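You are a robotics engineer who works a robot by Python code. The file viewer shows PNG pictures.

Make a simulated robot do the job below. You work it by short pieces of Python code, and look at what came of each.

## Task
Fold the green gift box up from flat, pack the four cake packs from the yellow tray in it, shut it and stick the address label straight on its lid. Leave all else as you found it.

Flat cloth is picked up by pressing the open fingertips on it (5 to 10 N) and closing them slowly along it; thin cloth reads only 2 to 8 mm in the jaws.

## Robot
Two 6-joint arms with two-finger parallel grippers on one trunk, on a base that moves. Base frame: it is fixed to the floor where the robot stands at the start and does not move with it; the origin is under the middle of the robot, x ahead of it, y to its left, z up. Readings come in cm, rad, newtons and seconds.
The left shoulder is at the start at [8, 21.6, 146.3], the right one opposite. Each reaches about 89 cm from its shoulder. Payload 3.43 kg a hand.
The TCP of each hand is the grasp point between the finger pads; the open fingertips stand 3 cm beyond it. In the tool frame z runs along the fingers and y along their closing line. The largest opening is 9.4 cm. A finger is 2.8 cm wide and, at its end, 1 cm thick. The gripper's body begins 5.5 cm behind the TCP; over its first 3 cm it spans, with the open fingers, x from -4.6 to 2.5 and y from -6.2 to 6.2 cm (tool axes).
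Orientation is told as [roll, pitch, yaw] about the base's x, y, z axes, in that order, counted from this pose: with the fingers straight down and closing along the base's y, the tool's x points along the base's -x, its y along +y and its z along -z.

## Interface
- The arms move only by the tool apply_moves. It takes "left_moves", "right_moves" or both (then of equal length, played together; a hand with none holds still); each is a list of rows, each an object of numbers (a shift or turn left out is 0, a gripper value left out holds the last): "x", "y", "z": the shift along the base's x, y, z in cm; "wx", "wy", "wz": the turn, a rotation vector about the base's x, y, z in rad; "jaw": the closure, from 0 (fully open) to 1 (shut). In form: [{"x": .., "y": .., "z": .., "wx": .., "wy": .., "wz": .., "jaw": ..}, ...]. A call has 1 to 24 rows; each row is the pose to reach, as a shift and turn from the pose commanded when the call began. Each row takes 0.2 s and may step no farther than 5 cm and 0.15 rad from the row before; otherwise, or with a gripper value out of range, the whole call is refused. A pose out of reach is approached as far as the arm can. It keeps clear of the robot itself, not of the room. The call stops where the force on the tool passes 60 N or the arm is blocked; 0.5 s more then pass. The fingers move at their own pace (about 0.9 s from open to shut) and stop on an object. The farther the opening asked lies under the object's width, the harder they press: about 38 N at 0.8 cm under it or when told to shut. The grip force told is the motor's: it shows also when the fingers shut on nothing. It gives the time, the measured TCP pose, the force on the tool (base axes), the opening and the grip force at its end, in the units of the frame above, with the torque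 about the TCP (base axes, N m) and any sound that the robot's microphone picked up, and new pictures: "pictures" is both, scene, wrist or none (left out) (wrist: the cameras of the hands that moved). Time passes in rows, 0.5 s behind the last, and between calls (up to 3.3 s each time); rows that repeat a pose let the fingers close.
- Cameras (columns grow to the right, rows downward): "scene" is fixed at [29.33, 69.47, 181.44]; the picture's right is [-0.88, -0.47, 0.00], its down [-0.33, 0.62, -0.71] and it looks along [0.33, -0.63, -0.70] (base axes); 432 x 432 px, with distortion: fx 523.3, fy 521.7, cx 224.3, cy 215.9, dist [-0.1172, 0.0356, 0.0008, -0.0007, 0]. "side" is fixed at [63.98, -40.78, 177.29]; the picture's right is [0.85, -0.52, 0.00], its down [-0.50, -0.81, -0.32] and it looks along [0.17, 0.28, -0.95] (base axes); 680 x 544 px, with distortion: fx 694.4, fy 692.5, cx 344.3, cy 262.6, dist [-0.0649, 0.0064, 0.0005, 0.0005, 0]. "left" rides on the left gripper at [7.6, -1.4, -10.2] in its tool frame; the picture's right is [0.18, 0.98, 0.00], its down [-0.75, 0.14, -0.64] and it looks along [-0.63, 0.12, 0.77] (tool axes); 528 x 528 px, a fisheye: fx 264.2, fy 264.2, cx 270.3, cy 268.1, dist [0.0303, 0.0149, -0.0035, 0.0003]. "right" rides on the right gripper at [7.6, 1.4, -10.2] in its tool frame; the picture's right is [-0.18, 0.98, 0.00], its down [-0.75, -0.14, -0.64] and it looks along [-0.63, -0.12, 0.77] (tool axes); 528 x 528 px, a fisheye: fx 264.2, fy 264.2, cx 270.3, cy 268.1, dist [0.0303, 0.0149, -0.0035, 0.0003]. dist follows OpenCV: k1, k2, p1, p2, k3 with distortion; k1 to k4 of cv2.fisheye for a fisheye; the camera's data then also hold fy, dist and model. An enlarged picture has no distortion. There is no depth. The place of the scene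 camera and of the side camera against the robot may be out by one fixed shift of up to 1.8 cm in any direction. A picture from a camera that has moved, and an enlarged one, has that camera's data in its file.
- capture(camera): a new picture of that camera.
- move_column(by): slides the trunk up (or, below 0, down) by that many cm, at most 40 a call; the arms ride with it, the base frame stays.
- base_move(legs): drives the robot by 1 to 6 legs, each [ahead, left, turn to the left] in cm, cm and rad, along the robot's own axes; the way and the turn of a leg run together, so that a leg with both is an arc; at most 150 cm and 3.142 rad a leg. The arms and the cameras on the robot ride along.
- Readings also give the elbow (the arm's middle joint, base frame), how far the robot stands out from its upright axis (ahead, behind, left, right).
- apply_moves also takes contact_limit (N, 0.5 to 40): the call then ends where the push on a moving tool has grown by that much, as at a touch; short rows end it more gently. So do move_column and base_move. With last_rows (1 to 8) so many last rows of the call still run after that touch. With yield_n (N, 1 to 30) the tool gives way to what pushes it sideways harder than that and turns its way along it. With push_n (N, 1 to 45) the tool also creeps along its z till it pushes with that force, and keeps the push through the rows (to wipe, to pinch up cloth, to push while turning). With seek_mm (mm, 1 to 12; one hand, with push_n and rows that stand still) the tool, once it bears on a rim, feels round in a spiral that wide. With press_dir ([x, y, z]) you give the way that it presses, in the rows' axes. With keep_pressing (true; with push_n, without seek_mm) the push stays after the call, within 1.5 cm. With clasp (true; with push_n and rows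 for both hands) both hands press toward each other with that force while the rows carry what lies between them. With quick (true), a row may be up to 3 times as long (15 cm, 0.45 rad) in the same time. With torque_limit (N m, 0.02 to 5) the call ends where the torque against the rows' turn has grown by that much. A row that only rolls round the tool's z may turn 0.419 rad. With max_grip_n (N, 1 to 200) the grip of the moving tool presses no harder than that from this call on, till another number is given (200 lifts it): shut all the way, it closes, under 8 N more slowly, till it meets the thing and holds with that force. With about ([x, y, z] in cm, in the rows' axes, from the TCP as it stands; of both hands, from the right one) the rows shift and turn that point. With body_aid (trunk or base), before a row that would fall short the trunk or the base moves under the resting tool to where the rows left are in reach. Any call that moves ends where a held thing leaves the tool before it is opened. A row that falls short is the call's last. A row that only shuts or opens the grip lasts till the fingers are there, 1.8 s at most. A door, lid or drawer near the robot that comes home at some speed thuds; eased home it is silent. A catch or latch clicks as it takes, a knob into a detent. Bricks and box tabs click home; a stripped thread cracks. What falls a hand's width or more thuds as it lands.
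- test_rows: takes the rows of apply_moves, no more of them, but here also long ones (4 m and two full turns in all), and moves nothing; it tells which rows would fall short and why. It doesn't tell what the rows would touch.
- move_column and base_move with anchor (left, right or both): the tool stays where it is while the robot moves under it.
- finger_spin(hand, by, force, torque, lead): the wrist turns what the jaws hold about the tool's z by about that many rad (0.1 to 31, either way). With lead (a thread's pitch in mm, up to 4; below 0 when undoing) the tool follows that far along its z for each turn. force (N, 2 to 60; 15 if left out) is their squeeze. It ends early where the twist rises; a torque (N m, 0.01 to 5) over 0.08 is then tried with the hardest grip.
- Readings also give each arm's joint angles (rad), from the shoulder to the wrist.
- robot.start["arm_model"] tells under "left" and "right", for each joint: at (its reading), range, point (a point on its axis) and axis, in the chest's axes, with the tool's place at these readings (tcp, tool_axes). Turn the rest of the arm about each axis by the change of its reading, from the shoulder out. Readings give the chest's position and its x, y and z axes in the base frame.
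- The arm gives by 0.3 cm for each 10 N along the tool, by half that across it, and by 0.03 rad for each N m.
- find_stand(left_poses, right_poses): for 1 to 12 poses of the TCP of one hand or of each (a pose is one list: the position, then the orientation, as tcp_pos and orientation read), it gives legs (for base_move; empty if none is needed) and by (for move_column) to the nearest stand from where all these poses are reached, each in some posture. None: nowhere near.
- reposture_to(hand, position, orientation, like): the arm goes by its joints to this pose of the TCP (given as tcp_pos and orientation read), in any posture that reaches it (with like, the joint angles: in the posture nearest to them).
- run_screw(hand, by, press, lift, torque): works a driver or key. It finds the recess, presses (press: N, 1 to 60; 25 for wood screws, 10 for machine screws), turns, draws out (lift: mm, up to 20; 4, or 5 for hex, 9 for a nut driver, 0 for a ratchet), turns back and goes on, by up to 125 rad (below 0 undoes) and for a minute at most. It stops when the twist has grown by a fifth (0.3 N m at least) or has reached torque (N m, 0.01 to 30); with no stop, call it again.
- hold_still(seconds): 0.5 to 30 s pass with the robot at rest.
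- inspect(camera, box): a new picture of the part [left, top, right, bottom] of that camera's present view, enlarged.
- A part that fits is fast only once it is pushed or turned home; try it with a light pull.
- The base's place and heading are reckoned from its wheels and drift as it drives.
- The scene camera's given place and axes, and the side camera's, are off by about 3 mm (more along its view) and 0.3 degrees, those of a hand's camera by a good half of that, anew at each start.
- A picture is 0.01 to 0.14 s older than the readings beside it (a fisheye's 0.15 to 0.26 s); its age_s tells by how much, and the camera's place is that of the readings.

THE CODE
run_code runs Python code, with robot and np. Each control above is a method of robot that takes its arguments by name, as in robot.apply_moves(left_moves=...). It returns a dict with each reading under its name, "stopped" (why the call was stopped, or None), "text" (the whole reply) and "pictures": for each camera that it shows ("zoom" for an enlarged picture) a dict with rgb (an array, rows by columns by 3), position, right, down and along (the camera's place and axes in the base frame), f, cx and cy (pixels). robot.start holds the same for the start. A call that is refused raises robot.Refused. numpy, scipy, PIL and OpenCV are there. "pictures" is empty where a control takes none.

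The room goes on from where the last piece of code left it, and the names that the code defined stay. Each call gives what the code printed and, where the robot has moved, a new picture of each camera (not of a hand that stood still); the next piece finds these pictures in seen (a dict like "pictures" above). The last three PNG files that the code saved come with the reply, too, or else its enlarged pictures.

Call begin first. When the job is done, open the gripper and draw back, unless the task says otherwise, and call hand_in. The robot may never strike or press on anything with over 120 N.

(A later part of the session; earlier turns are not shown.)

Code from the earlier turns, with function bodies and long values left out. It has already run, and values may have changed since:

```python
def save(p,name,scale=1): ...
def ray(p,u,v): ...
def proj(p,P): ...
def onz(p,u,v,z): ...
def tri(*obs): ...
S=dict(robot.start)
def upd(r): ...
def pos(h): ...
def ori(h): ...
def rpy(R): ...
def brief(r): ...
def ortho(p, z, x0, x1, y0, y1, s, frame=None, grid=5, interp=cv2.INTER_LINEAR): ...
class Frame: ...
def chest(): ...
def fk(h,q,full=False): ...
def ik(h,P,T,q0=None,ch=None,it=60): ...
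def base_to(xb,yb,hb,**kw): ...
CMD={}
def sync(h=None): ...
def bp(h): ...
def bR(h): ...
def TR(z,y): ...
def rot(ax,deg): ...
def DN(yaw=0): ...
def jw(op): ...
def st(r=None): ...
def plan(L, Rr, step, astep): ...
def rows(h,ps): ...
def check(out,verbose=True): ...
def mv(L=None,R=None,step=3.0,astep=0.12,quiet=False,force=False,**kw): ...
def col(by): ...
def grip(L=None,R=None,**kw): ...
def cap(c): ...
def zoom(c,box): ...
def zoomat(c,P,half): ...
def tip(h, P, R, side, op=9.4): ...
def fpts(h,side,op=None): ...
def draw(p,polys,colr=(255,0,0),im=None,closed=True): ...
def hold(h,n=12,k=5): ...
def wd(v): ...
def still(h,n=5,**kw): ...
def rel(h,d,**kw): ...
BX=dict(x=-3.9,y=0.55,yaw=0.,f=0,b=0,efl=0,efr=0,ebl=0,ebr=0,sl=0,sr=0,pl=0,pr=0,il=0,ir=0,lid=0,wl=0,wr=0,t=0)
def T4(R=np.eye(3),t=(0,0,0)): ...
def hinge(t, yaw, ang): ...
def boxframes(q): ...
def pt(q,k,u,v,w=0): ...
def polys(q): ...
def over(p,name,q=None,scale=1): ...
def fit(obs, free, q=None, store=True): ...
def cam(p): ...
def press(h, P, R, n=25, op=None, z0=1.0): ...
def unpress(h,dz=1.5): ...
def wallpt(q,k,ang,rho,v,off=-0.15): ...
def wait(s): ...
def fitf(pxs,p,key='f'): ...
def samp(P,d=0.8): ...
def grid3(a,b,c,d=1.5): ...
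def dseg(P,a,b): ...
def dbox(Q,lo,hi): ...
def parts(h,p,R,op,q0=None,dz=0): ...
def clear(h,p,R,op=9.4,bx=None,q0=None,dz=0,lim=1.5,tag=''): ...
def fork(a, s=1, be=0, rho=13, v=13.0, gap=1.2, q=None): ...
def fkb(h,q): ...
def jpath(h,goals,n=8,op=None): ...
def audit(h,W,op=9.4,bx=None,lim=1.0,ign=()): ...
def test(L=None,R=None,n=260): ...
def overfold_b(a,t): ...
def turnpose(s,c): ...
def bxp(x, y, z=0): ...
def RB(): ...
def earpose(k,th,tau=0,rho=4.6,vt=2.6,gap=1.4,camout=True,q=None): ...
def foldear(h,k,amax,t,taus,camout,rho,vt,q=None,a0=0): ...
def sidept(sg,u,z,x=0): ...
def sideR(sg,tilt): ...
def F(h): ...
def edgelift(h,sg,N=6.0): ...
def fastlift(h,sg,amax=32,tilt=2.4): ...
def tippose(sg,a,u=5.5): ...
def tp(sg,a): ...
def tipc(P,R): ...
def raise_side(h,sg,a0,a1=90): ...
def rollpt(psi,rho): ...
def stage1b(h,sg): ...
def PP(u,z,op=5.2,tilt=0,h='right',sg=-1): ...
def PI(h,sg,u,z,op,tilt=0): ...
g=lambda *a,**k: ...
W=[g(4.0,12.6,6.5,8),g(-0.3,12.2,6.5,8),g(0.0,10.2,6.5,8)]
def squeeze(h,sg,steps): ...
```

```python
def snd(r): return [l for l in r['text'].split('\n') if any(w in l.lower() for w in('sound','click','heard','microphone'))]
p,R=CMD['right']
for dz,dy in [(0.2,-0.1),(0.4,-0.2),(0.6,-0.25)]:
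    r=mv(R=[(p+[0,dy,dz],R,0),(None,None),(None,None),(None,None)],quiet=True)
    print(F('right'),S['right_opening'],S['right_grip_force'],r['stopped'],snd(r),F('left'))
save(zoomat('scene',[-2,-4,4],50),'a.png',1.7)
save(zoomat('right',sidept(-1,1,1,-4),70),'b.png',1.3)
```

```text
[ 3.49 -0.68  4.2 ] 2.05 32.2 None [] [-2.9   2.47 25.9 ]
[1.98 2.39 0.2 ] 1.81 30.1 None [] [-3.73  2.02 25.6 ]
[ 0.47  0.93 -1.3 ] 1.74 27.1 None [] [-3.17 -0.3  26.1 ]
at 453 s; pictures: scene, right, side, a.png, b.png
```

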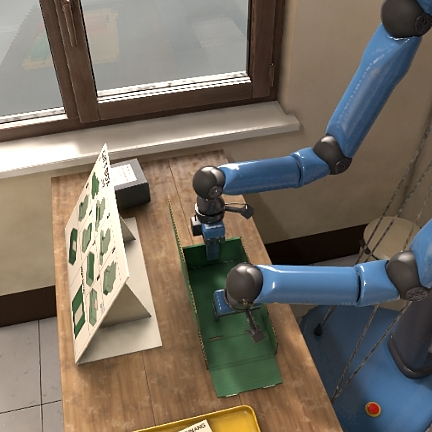

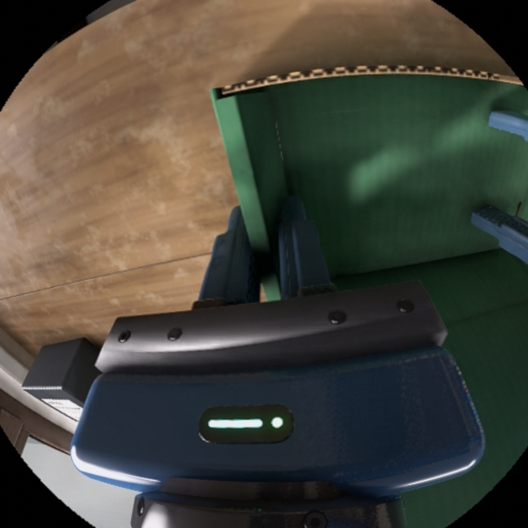

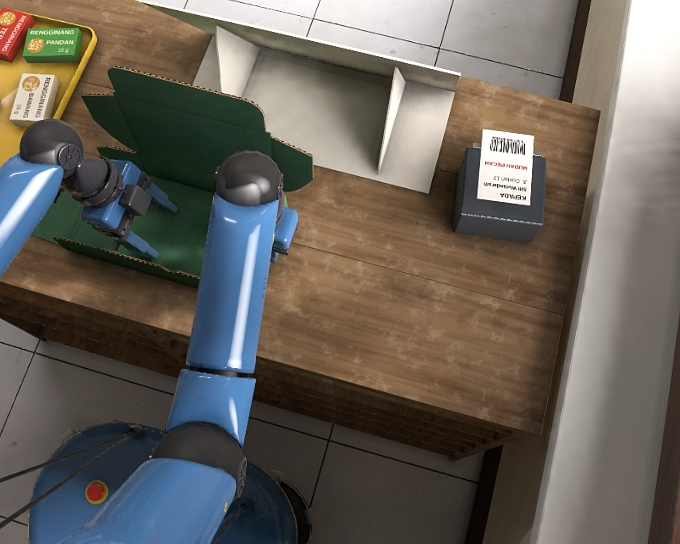

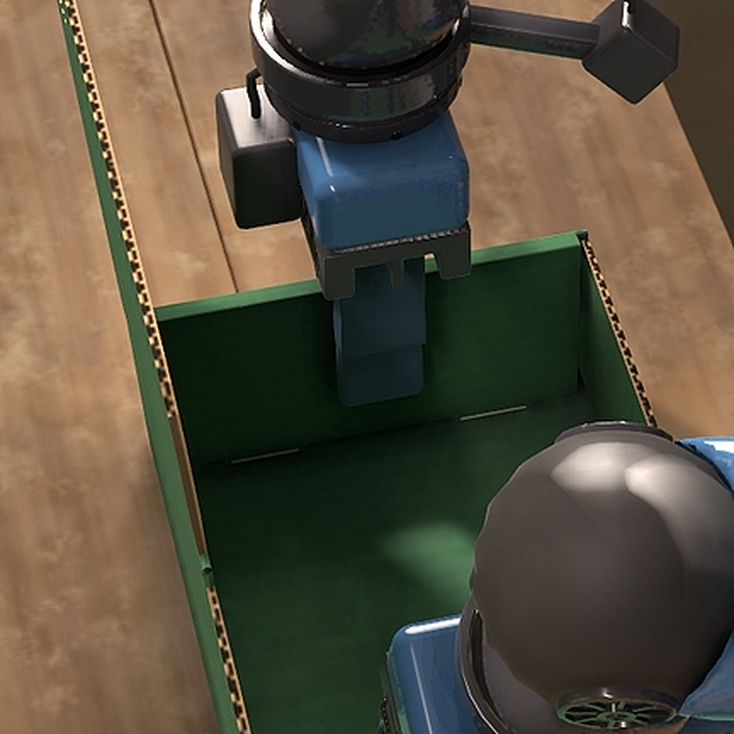

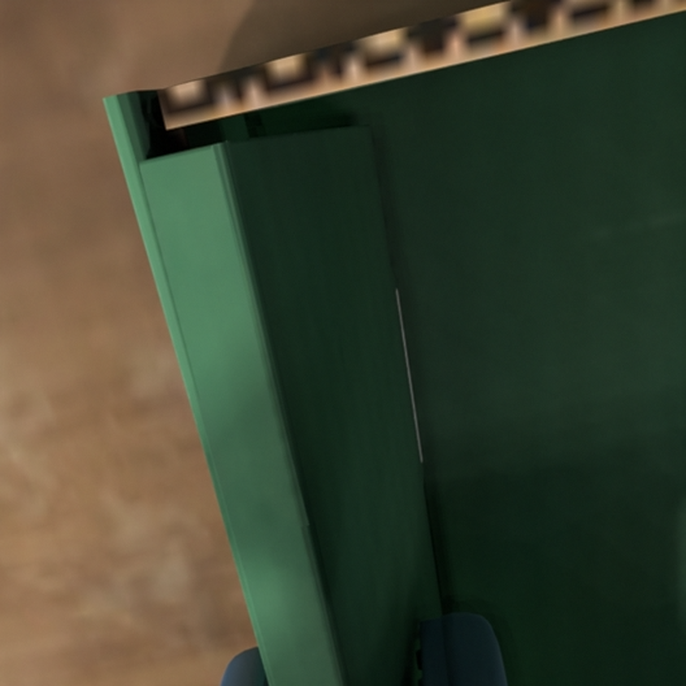

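```python
def low_squeeze(h,sg,op0=2.9,z=0.9):
    K='L' if h=='left' else 'R'
    p,R=CMD[h];u0=(np.linalg.inv(RB())@(p-sidept(sg,0,0)))[1]*-sg;print('tcp u',u0)
    c=lambda u,z:(sidept(sg,u,z+3),sideR(sg,0))
    r=mv(**{K:[(*c(op0/2-0.45,p[2]-3),op0),(None,None),(None,None),(None,None)]},quiet=True,step=0.3);print(F(h),S[h+'_opening'],S[h+'_grip_force'],r['stopped'])
    r=mv(**{K:[c(op0/2-0.45,z),(None,None)]},quiet=True,step=0.4);print(F(h),S[h+'_opening'],S[h+'_grip_force'],r['stopped'])
    for u,dz,op in[(0.8,0,2.2),(0.6,0.1,1.5),(0.45,0.2,0),(0.35,0.35,0)]:
        r=mv(**{K:[(*c(u,z+dz),op),(None,None),(None,None),(None,None)]},quiet=True,step=0.4);print(F(h),S[h+'_opening'],S[h+'_grip_force'],r['stopped'],snd(r))
low_squeeze('right',-1)
save(zoomat('scene',[-2,-4,4],50),'a.png',1.7)
save(zoomat('right',sidept(-1,1,1,-4),70),'b.png',1.3)
```

```text
tcp u 0.22501050199344605
[-0.45 -4.26  0.6 ] 2.97 2.9 None
[-0.72 -7.16  5.2 ] 3.03 4.3 None
[-0.25 -8.71  4.5 ] 2.39 15.2 None []
[ 0.45 -8.41  2.2 ] 1.99 22.0 None []
[ 1.44 -8.66 -1.2 ] 1.51 38.5 None []
[ 3.82 -7.46 -2.7 ] 1.43 35.8 None []
at 459 s; pictures: scene, right, side, a.png, b.png
```

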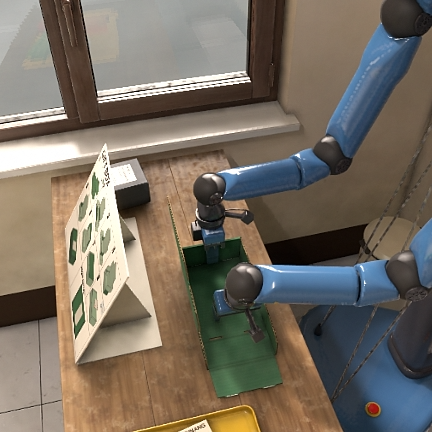

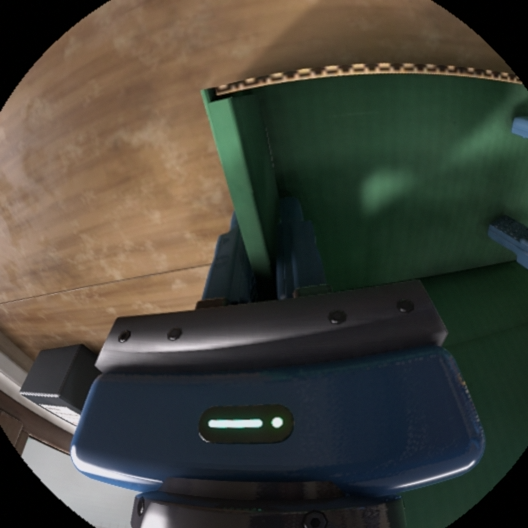

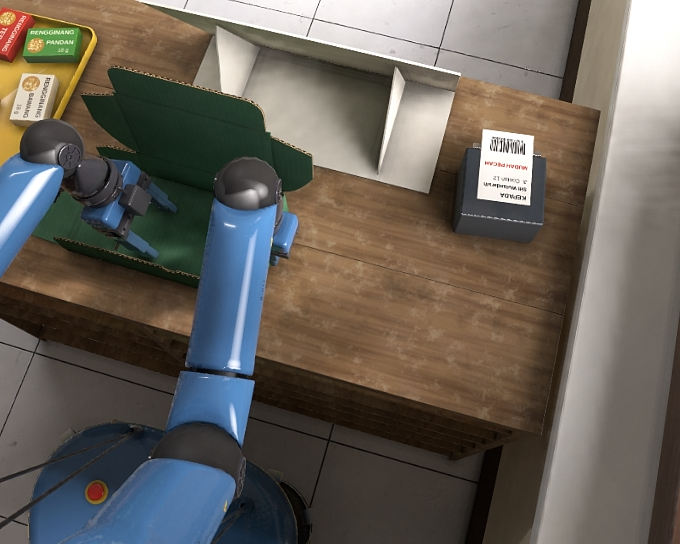

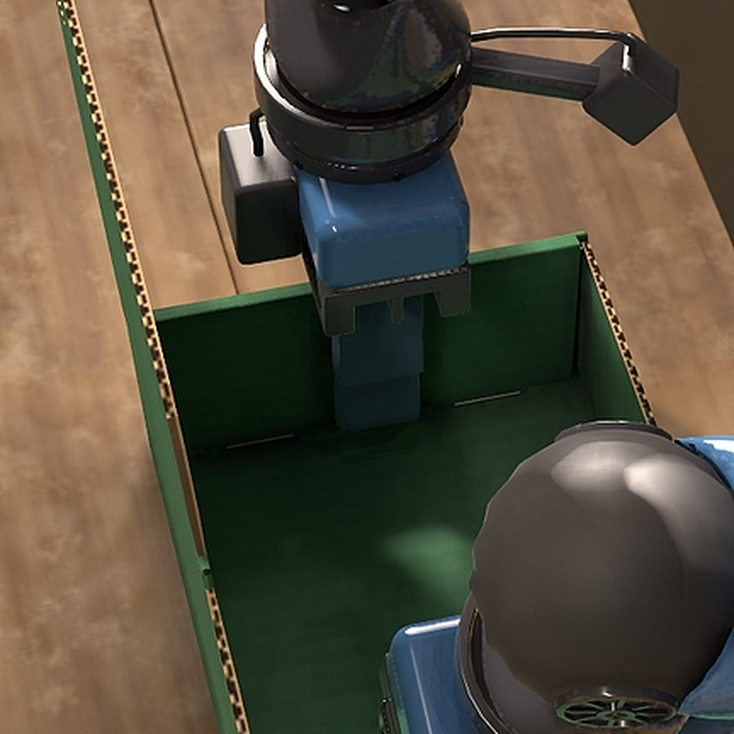

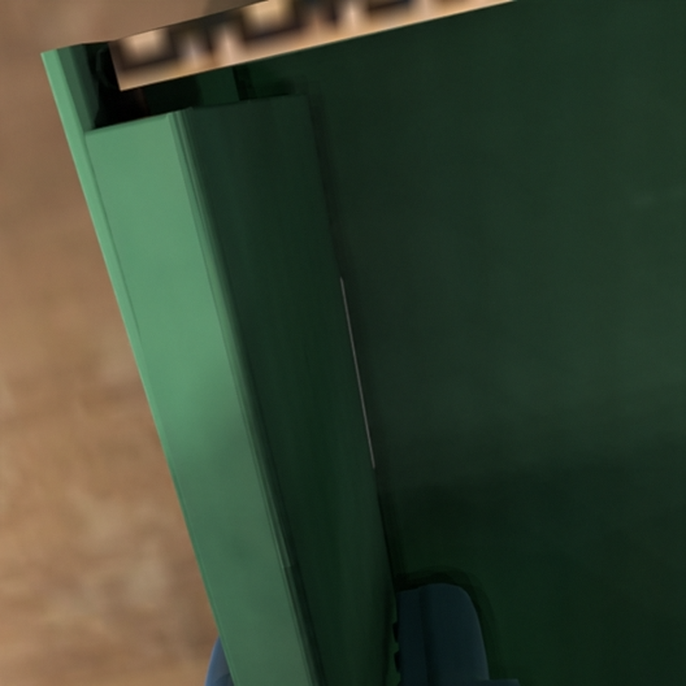

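```python
for d in [(0,-0.2,0),(0,-0.2,0.1),(0,-0.15,0.1)]:
    p,R=CMD['right']
    r=mv(R=[(p+np.array(d),R,0),(None,None),(None,None),(None,None)],quiet=True)
    print(F('right'),S['right_opening'],S['right_grip_force'],r['stopped'],snd(r),[k for k in r if k not in robot.start])
print(r['text'][-700:])
save(zoomat('scene',[-2,-4,2],36),'a.png',1.7)
save(zoomat('right',sidept(-1,1,1,-4),70),'b.png',1.3)
```

```text
[ 1.51 -0.88 -2.6 ] 1.31 34.4 None [] ['left_mean force', 'left_still pressing with', 'right_mean force', "right joints allow a turn about the tool's z of"]
[ 2.83  2.55 -5.9 ] 1.31 34.0 None [] ['left_mean force', 'left_still pressing with', 'right_mean force', "right joints allow a turn about the tool's z of"]
[ 0.82  5.97 -7.  ] 1.31 34.6 None [] ['left_mean force', 'left_still pressing with', 'right_mean force', "right joints allow a turn about the tool's z of"]
.339]
left_elbow: [26.24, -1.65, 102.11]
right_tcp_pos: [72.03, -4.11, 82.15]
right_orientation: [-0.003, -0.001, 0.744]
right_contact_force: [-3.5, 4.9, -7.0]
right_mean force: [-3.08, 5.11, -6.9]
right_moment: [0.15, -0.18, -0.08]
right_opening: 1.31
right_grip_force: 34.6
right_joint angles: [-0.168, 0.26, 0.0, 1.435, -0.003, -1.695, 0.169]
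right_elbow: [52.77, -29.26, 102.26]
right joints allow a turn about the tool's z of: [2.793, -3.142]
trunk travel left (down, up): [-69.6, 14.4]
robot x, y, heading: [24.01, -29.0, 0.74]
stands out: [56.7, 38.2, 35.7, 36.4]
chest position: [23.98, -29.01, 136.49]
chest axes: [[0.7346, 0.6785, 0.002], [-0.6785, 0.7346, -0.0005], [-0.0018, -0.001, 1.0]]
at 462 s; pictures: scene, side, a.png, b.png
```

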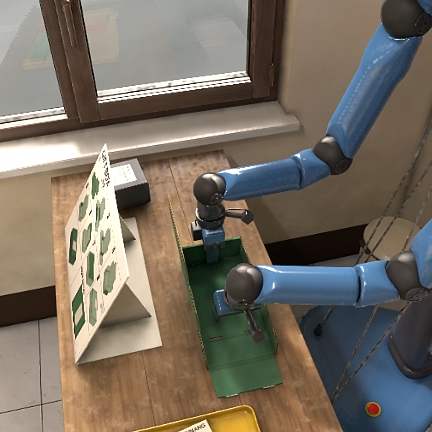

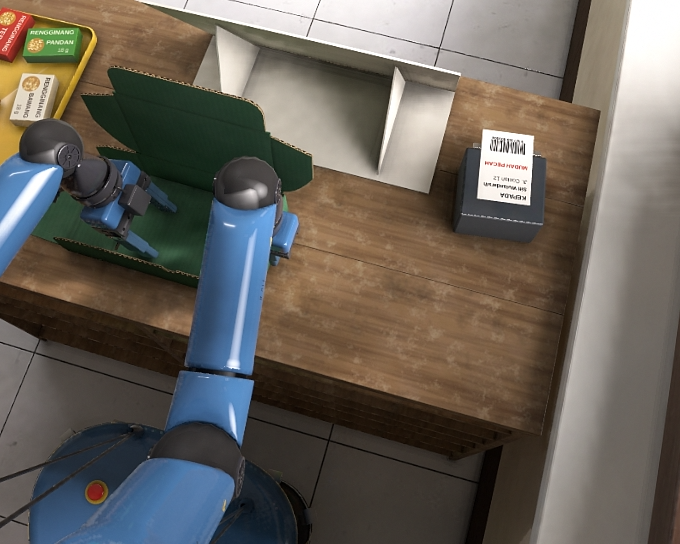

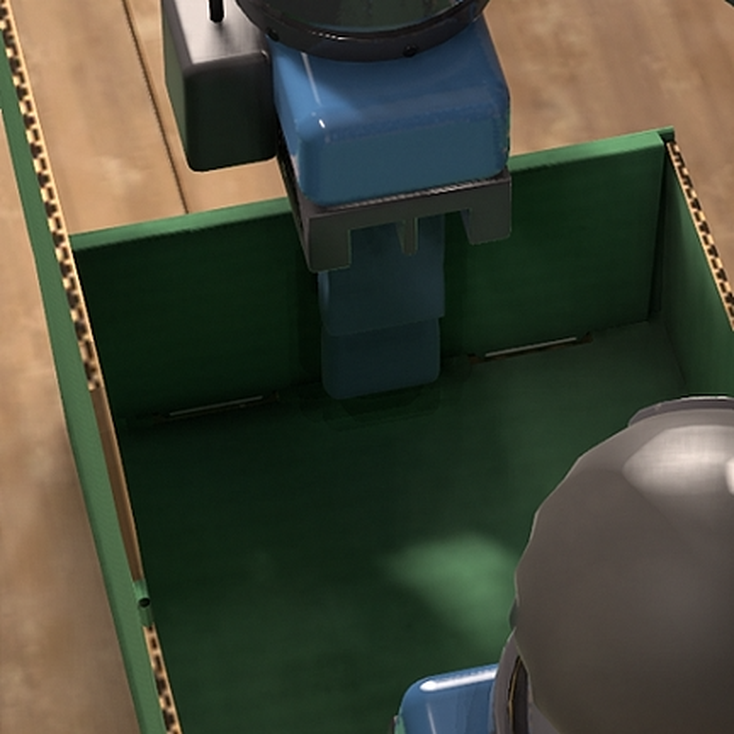

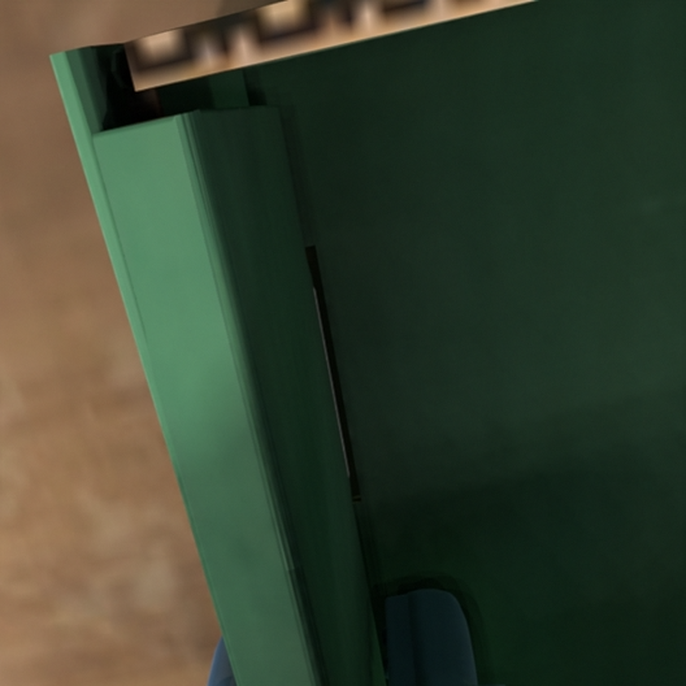

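```python
LOG=[]
_am=robot.apply_moves
def upd(r):
    for k,v in r.items():
        if k not in('pictures','text'): S[k]=v
    LOG.append(r['text'])
    ex=[k for k in r if k not in robot.start and not any(w in k for w in('mean force','joints allow','still pressing','out of reach'))]
    if ex: print('  ** extra',{k:r[k] for k in ex})
    return r
p,R=CMD['right']
for d in [(0,0.3,-0.3),(0,0.3,-0.6)]:
    r=mv(R=[(p+np.array(d),R,0),(None,None),(None,None),(None,None)],quiet=True)
    print(F('right'),S['right_opening'],S['right_grip_force'],r['stopped'],snd(r))
r=mv(R=[(None,None,2.0)]*4+[(None,None,5)]*5)
save(zoomat('scene',[-2,-4,2],36),'a.png',1.7)
save(zoomat('right',sidept(-1,1,1,-4),70),'b.png',1.3)
```

```text
[ 2.42 -0.36 -0.8 ] 1.31 34.4 None []
[-0.56 -2.77  6.3 ] 1.31 34.5 None []
t=468.1 stop=None
 l p=[-2.86 12.67  3.61] z=[-0.   -0.37 -0.93] y=[ 1.   -0.01  0.  ] F=[-2.06  2.91 25.9 ] M=[ 0.08  0.31 -0.08] op=6.54 g=0.0
 r p=[-2.08 -5.62  4.2 ] z=[ 0. -0. -1.] y=[ 0.01  1.   -0.  ] F=[ 0.43 -0.13  2.1 ] M=[0.01 0.04 0.  ] op=5.02 g=0.0
at 468 s; pictures: scene, right, side, a.png, b.png
```

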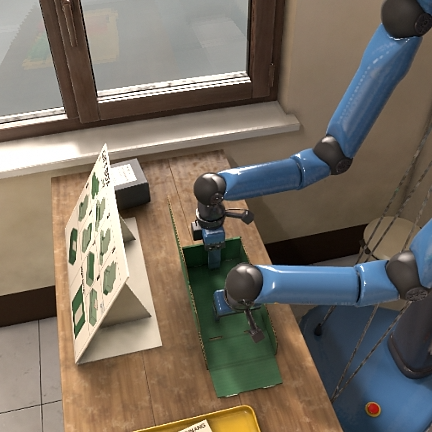

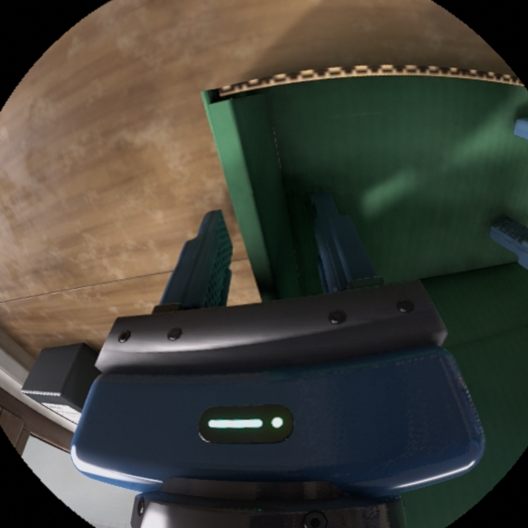

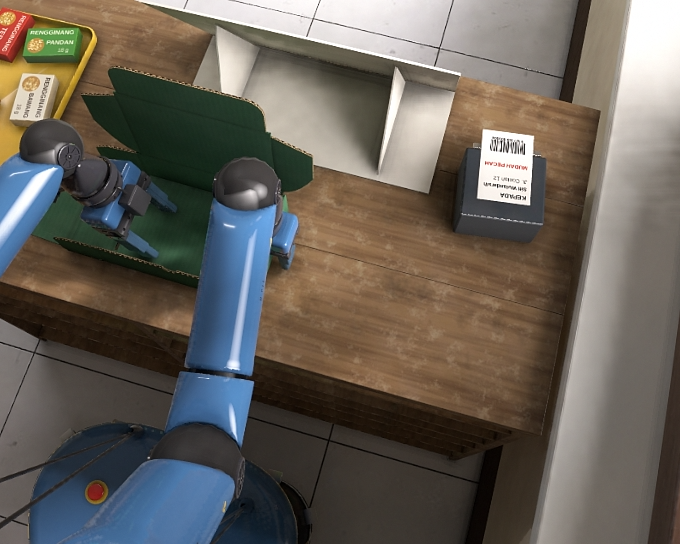

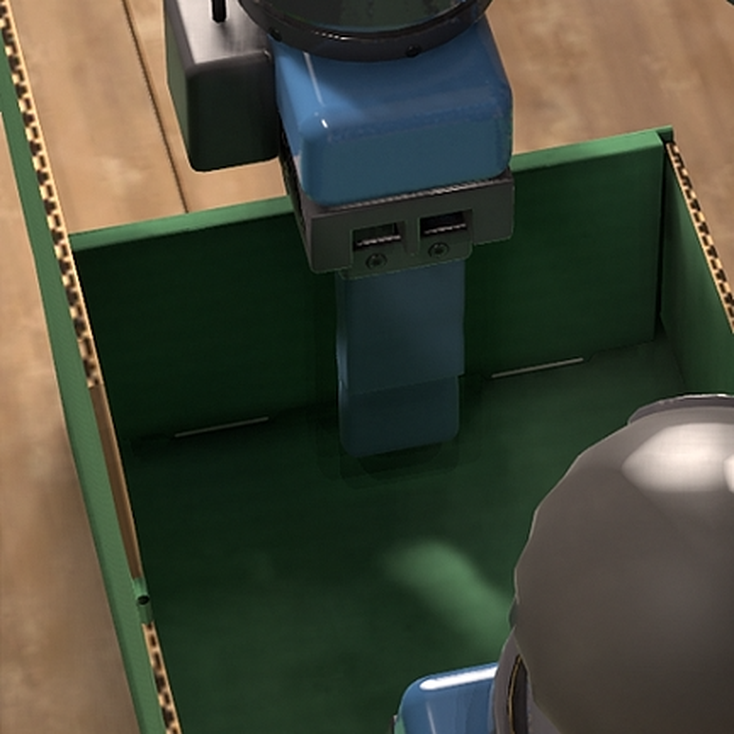

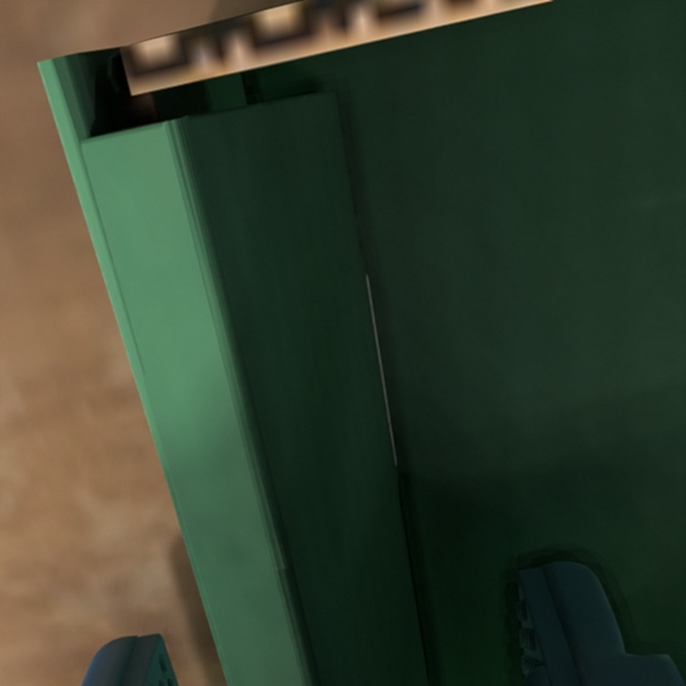

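```python
def tiltsq(h,sg,tilt=-5,z=0.8,u=0.2):
    K='L' if h=='left' else 'R';Rs=sideR(sg,tilt)
    c=lambda u,z:(tipc(sidept(sg,u,z),Rs),Rs)
    r=mv(**{K:[(*c(u+0.3,z),3.4),(None,None),(None,None)]},quiet=True,step=0.4)
    for du,op in[(0.15,2.4),(0,1.7),(-0.1,1.2),(-0.2,0)]:
        r=mv(**{K:[(*c(u+du,z),op),(None,None),(None,None),(None,None),(None,None)]},quiet=True,step=0.4);print(F(h),S[h+'_opening'],S[h+'_grip_force'],r['stopped'],snd(r))
tiltsq('right',-1,-5,0.8,0.1)
save(zoomat('scene',[-2,-4,2],36),'a.png',1.7)
save(zoomat('right',sidept(-1,1,1,-4),70),'b.png',1.3)
```

```text
[-0.09 -1.7  -0.4 ] 2.42 1.2 None []
[-0.23 -7.08  1.1 ] 1.92 5.4 None []
[ 0.5  -7.63  0.4 ] 1.52 16.5 None []
[-0.84 -5.26  2.7 ] 1.4 38.0 None []
at 474 s; pictures: scene, right, side, a.png, b.png
```

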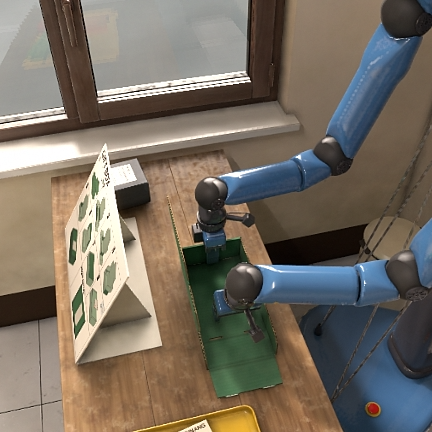

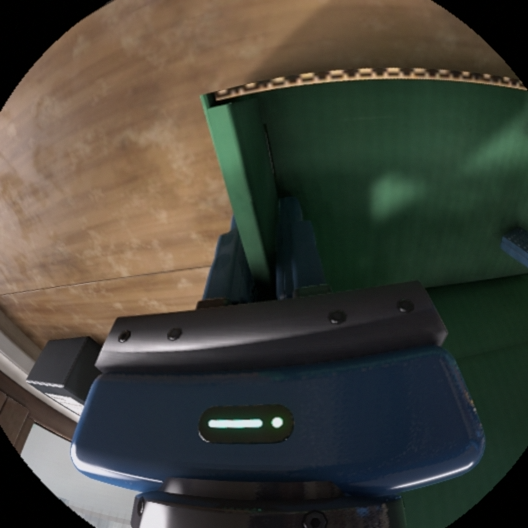

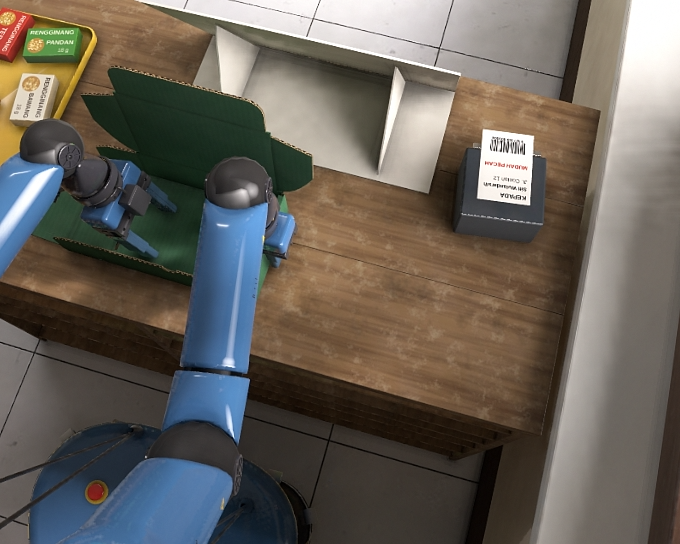

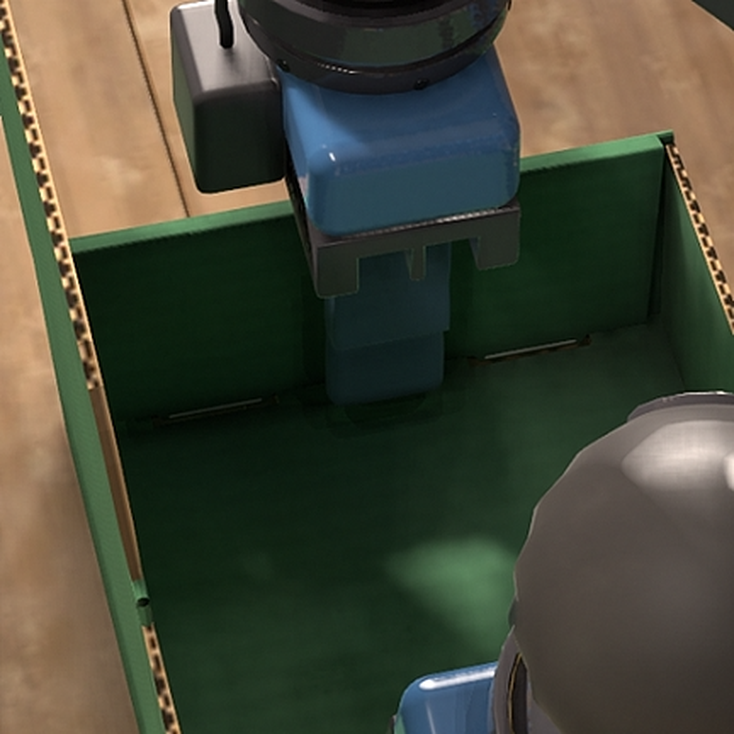

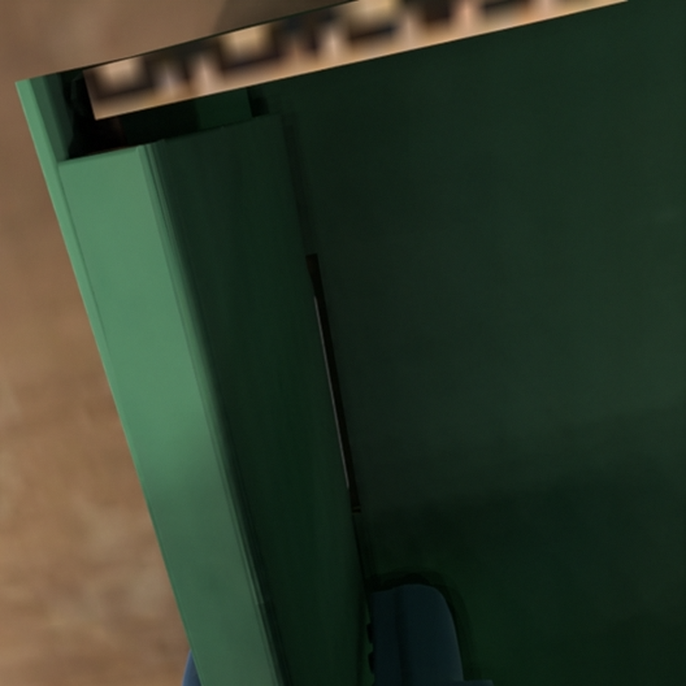

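```python
def bright(p,g=0.5):
    q=dict(p);q['rgb']=(255*(p['rgb']/255.)**g).astype(np.uint8);return q
z=zoomat('right',sidept(-1,0.8,0.5,-4.5),44);save(bright(z),'a.png',1.6)
z2=zoomat('scene',sidept(-1,0.8,1,-4),20);save(bright(z2),'b.png',2)
z3=zoomat('side',sidept(-1,0.3,6,-7),40);save(bright(z3),'c.png',1.2)
print(LOG[-1])
```

```text
time_s: 474.3
left_tcp_pos: [58.97, 8.7, 81.61]
left_orientation: [0.002, -0.375, -0.824]
left_contact_force: [-3.5, 2.0, 25.7]
left_mean force: [-3.61, 1.74, 25.47]
left_still pressing with: 26
left_moment: [-0.1, 0.34, -0.04]
left_opening: 6.54
left_grip_force: 0.1
left_joint angles: [-0.227, 0.248, 0.0, 1.384, 0.367, -1.546, -1.339]
left_elbow: [25.96, -1.49, 102.04]
right_tcp_pos: [72.14, -4.15, 81.88]
right_orientation: [-0.057, -0.003, 0.745]
right_contact_force: [3.0, -4.4, 2.7]
right_mean force: [3.65, -4.1, 2.5]
right_moment: [0.78, 0.82, 0.01]
right_opening: 1.4
right_grip_force: 38.0
right_joint angles: [-0.194, 0.264, 0.0, 1.415, -0.058, -1.691, 0.188]
right_elbow: [51.97, -28.86, 102.46]
right joints allow a turn about the tool's z of: [2.793, -3.142]
trunk travel left (down, up): [-69.6, 14.4]
robot x, y, heading: [24.01, -29.0, 0.74]
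stands out: [56.6, 38.2, 35.7, 36.4]
chest position: [24.12, -29.27, 136.52]
chest axes: [[0.7347, 0.6784, 0.0026], [-0.6784, 0.7347, 0.0005], [-0.0016, -0.0022, 1.0]]
at 474 s; pictures: a.png, b.png, c.png
```

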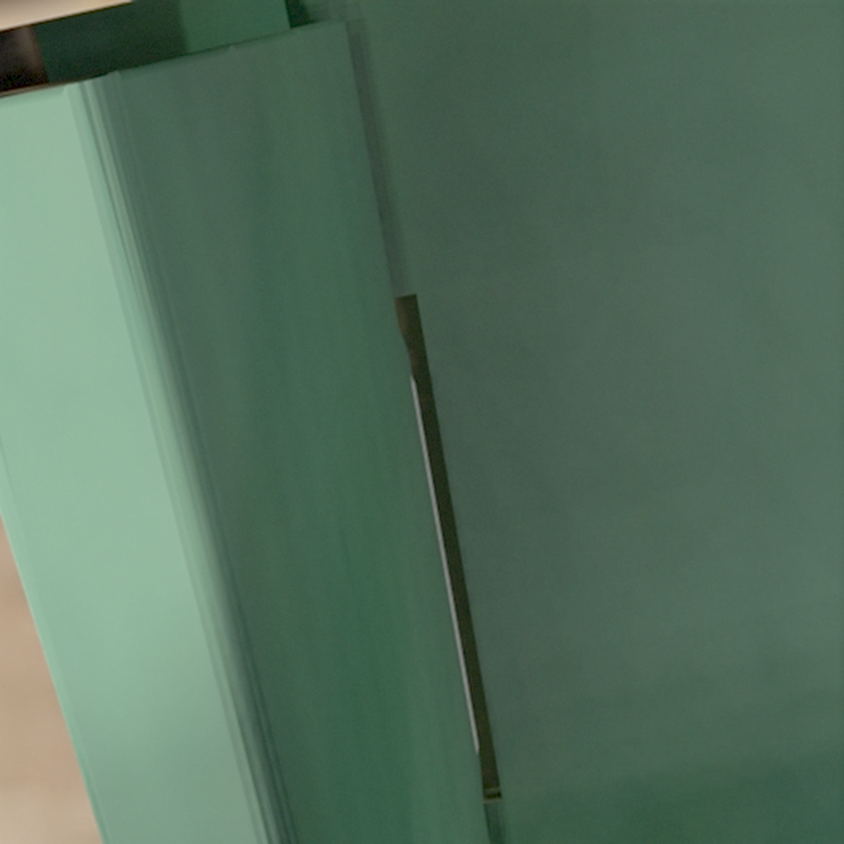

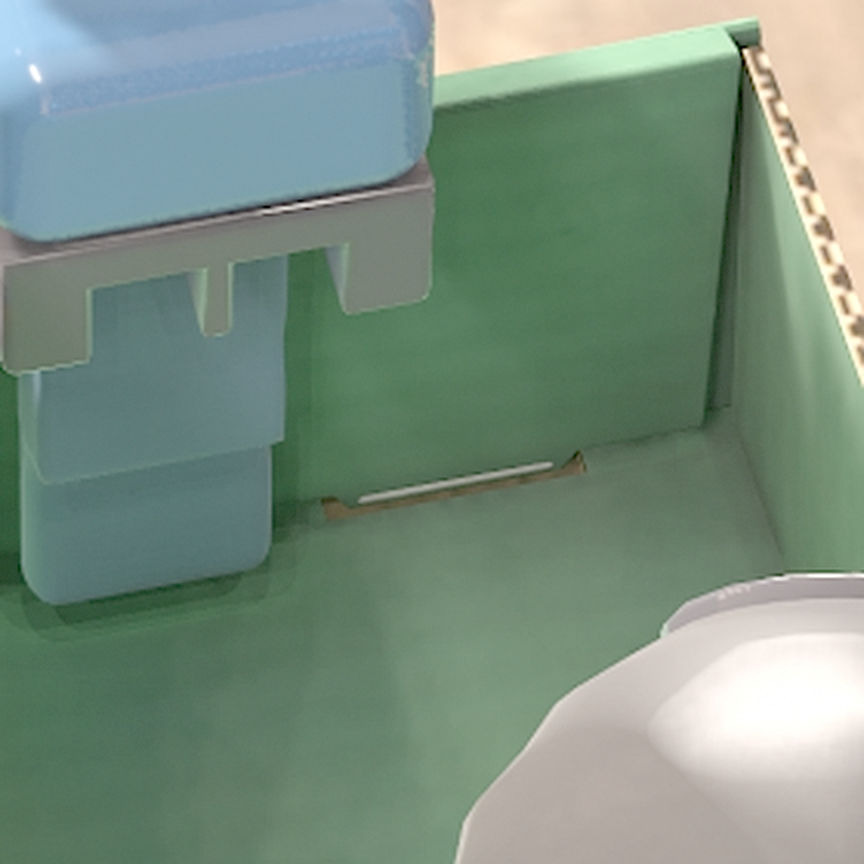

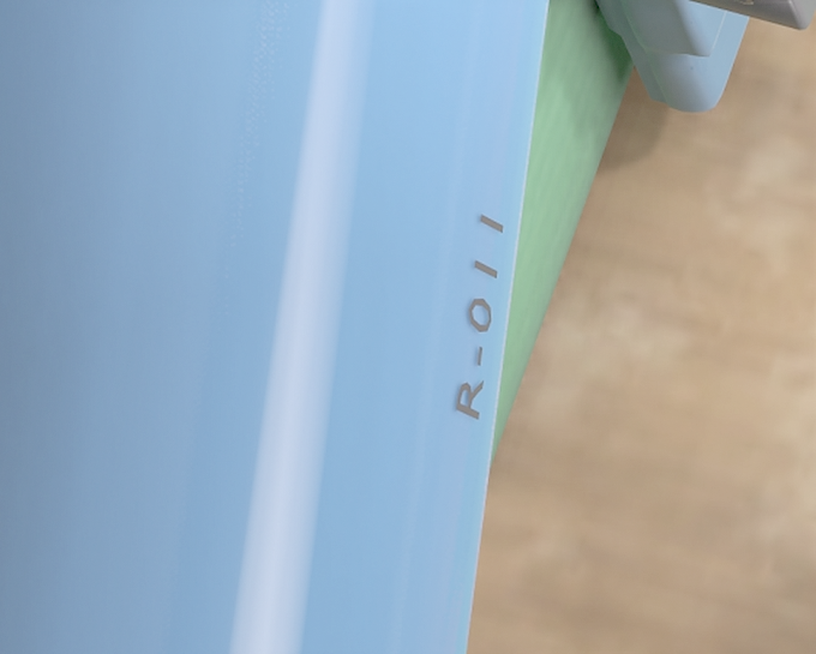

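```python
for d in [(0,-0.15,-0.2),(0,0,-0.2),(0,0,-0.2),(0,0,-0.2)]:
    p,R=CMD['right']
    r=mv(R=[(p+np.array(d),R,0),(None,None),(None,None),(None,None)],quiet=True)
    print(bp('right'),F('right'),S['right_opening'],S['right_grip_force'],r['stopped'],snd(r))
z2=zoomat('scene',sidept(-1,0.8,1,-4),20);save(bright(z2),'b.png',2)
```

```text
[-2.1  -5.71  3.88] [ 0.37 -2.96  4.1 ] 1.4 38.2 None []
[-2.1  -5.71  3.88] [-2.03 -3.17 10.7 ] 1.4 38.4 None []
[-2.1  -5.71  3.88] [-1.96 -3.24 12.7 ] 1.4 38.2 None []
[-2.1  -5.71  3.88] [-3.15 -3.62 17.6 ] 1.4 38.1 None []
at 478 s; pictures: scene, side, b.png
```

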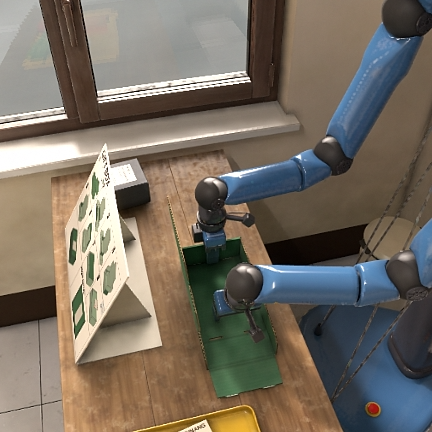

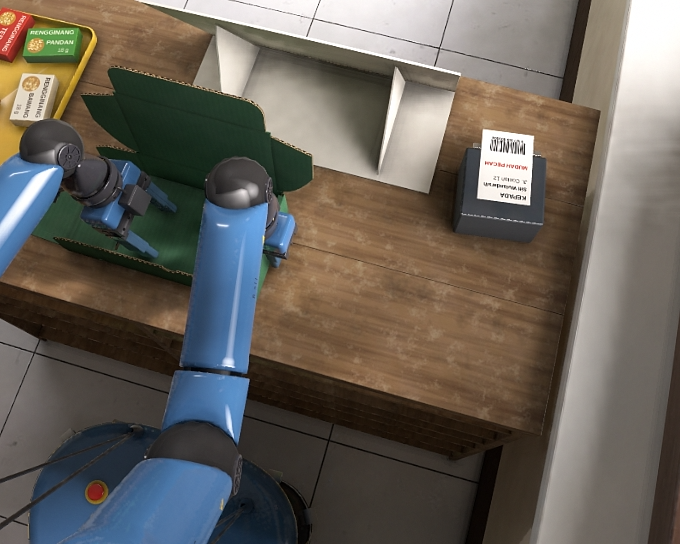

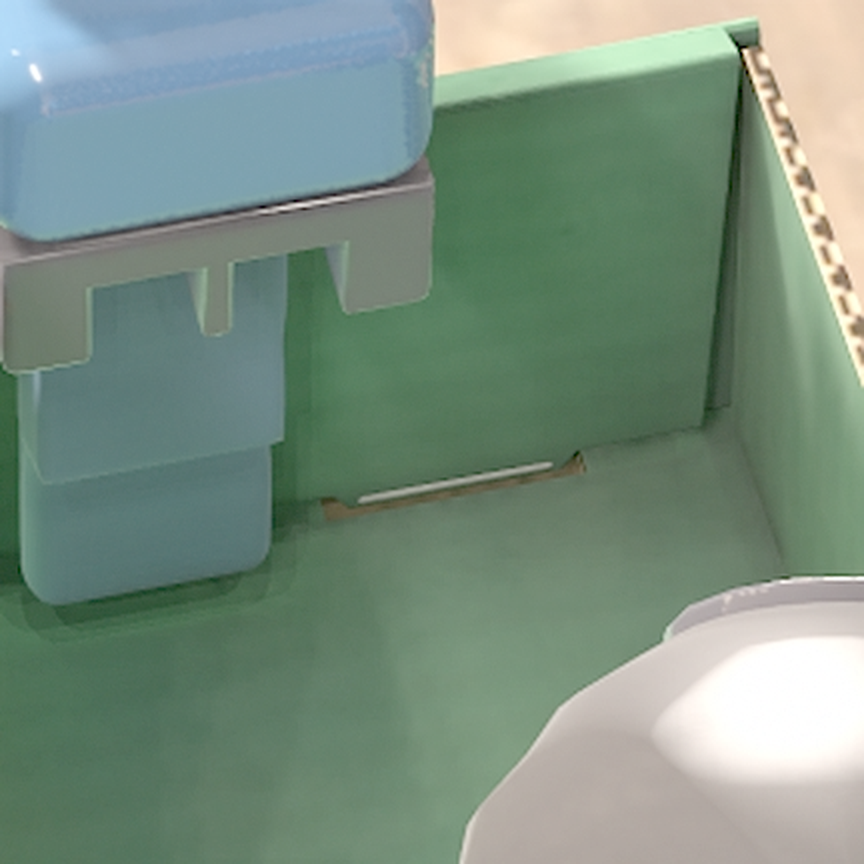

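```python
p,R=CMD['right']
mv(R=[(p+[0,0.15,0.75],R,0),(None,None),(None,None)],quiet=True);print(F('right'))
wait(20)
for g_ in(20,10,5):
    r=mv(R=[(None,None,0)]*6,max_grip_n=g_,quiet=True);print(g_,S['right_opening'],S['right_grip_force'],snd(r))
r=mv(R=[(None,None,2.2)]*4+[(None,None,4.5)]*5,max_grip_n=200,quiet=True);print(snd(r))
z2=zoomat('scene',sidept(-1,0.8,1,-4),20);save(bright(z2),'a.png',2)
p,R=CMD['right']
Rv=RB()@rot('y',-35)@DN(0)
W=[(p+[0,0,7.5],sideR(-1,0),9.4),(sidept(-1,-1,10,-5),Rv),(sidept(-1,-1,8,-10.5),Rv)]
audit('right',W,5,dict(BX,sl=90,pl=90,il=90))
mv(R=W+[(None,None)]*4,step=2)
z=zoomat('right',sidept(-1,0.3,6,-7.5),44);save(bright(z,0.7),'b.png',1.6)
z3=zoomat('side',sidept(-1,0.3,6,-7),40);save(bright(z3),'c.png',1.2)
```

```text
[ 0.64 -7.62  1.6 ]
20 1.46 22.3 []
10 1.54 12.0 []
5 1.57 6.4 []
[]
audit right {'fing-f': (-0.4, 10)}
t=509.8 stop=None
 l p=[-2.92 12.3   3.55] z=[-0.01 -0.37 -0.93] y=[ 1.   -0.02  0.  ] F=[-6.03 -2.01 24.7 ] M=[-0.01  0.26 -0.35] op=6.57 g=1.4
 r p=[-12.09  -6.52   9.02] z=[ 0.6  0.  -0.8] y=[0.04 1.   0.04] F=[15.01  2.05 19.  ] M=[ 0.98 -0.48 -0.79] op=9.4 g=0.2
at 510 s; pictures: scene, right, side, a.png, b.png, c.png
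```

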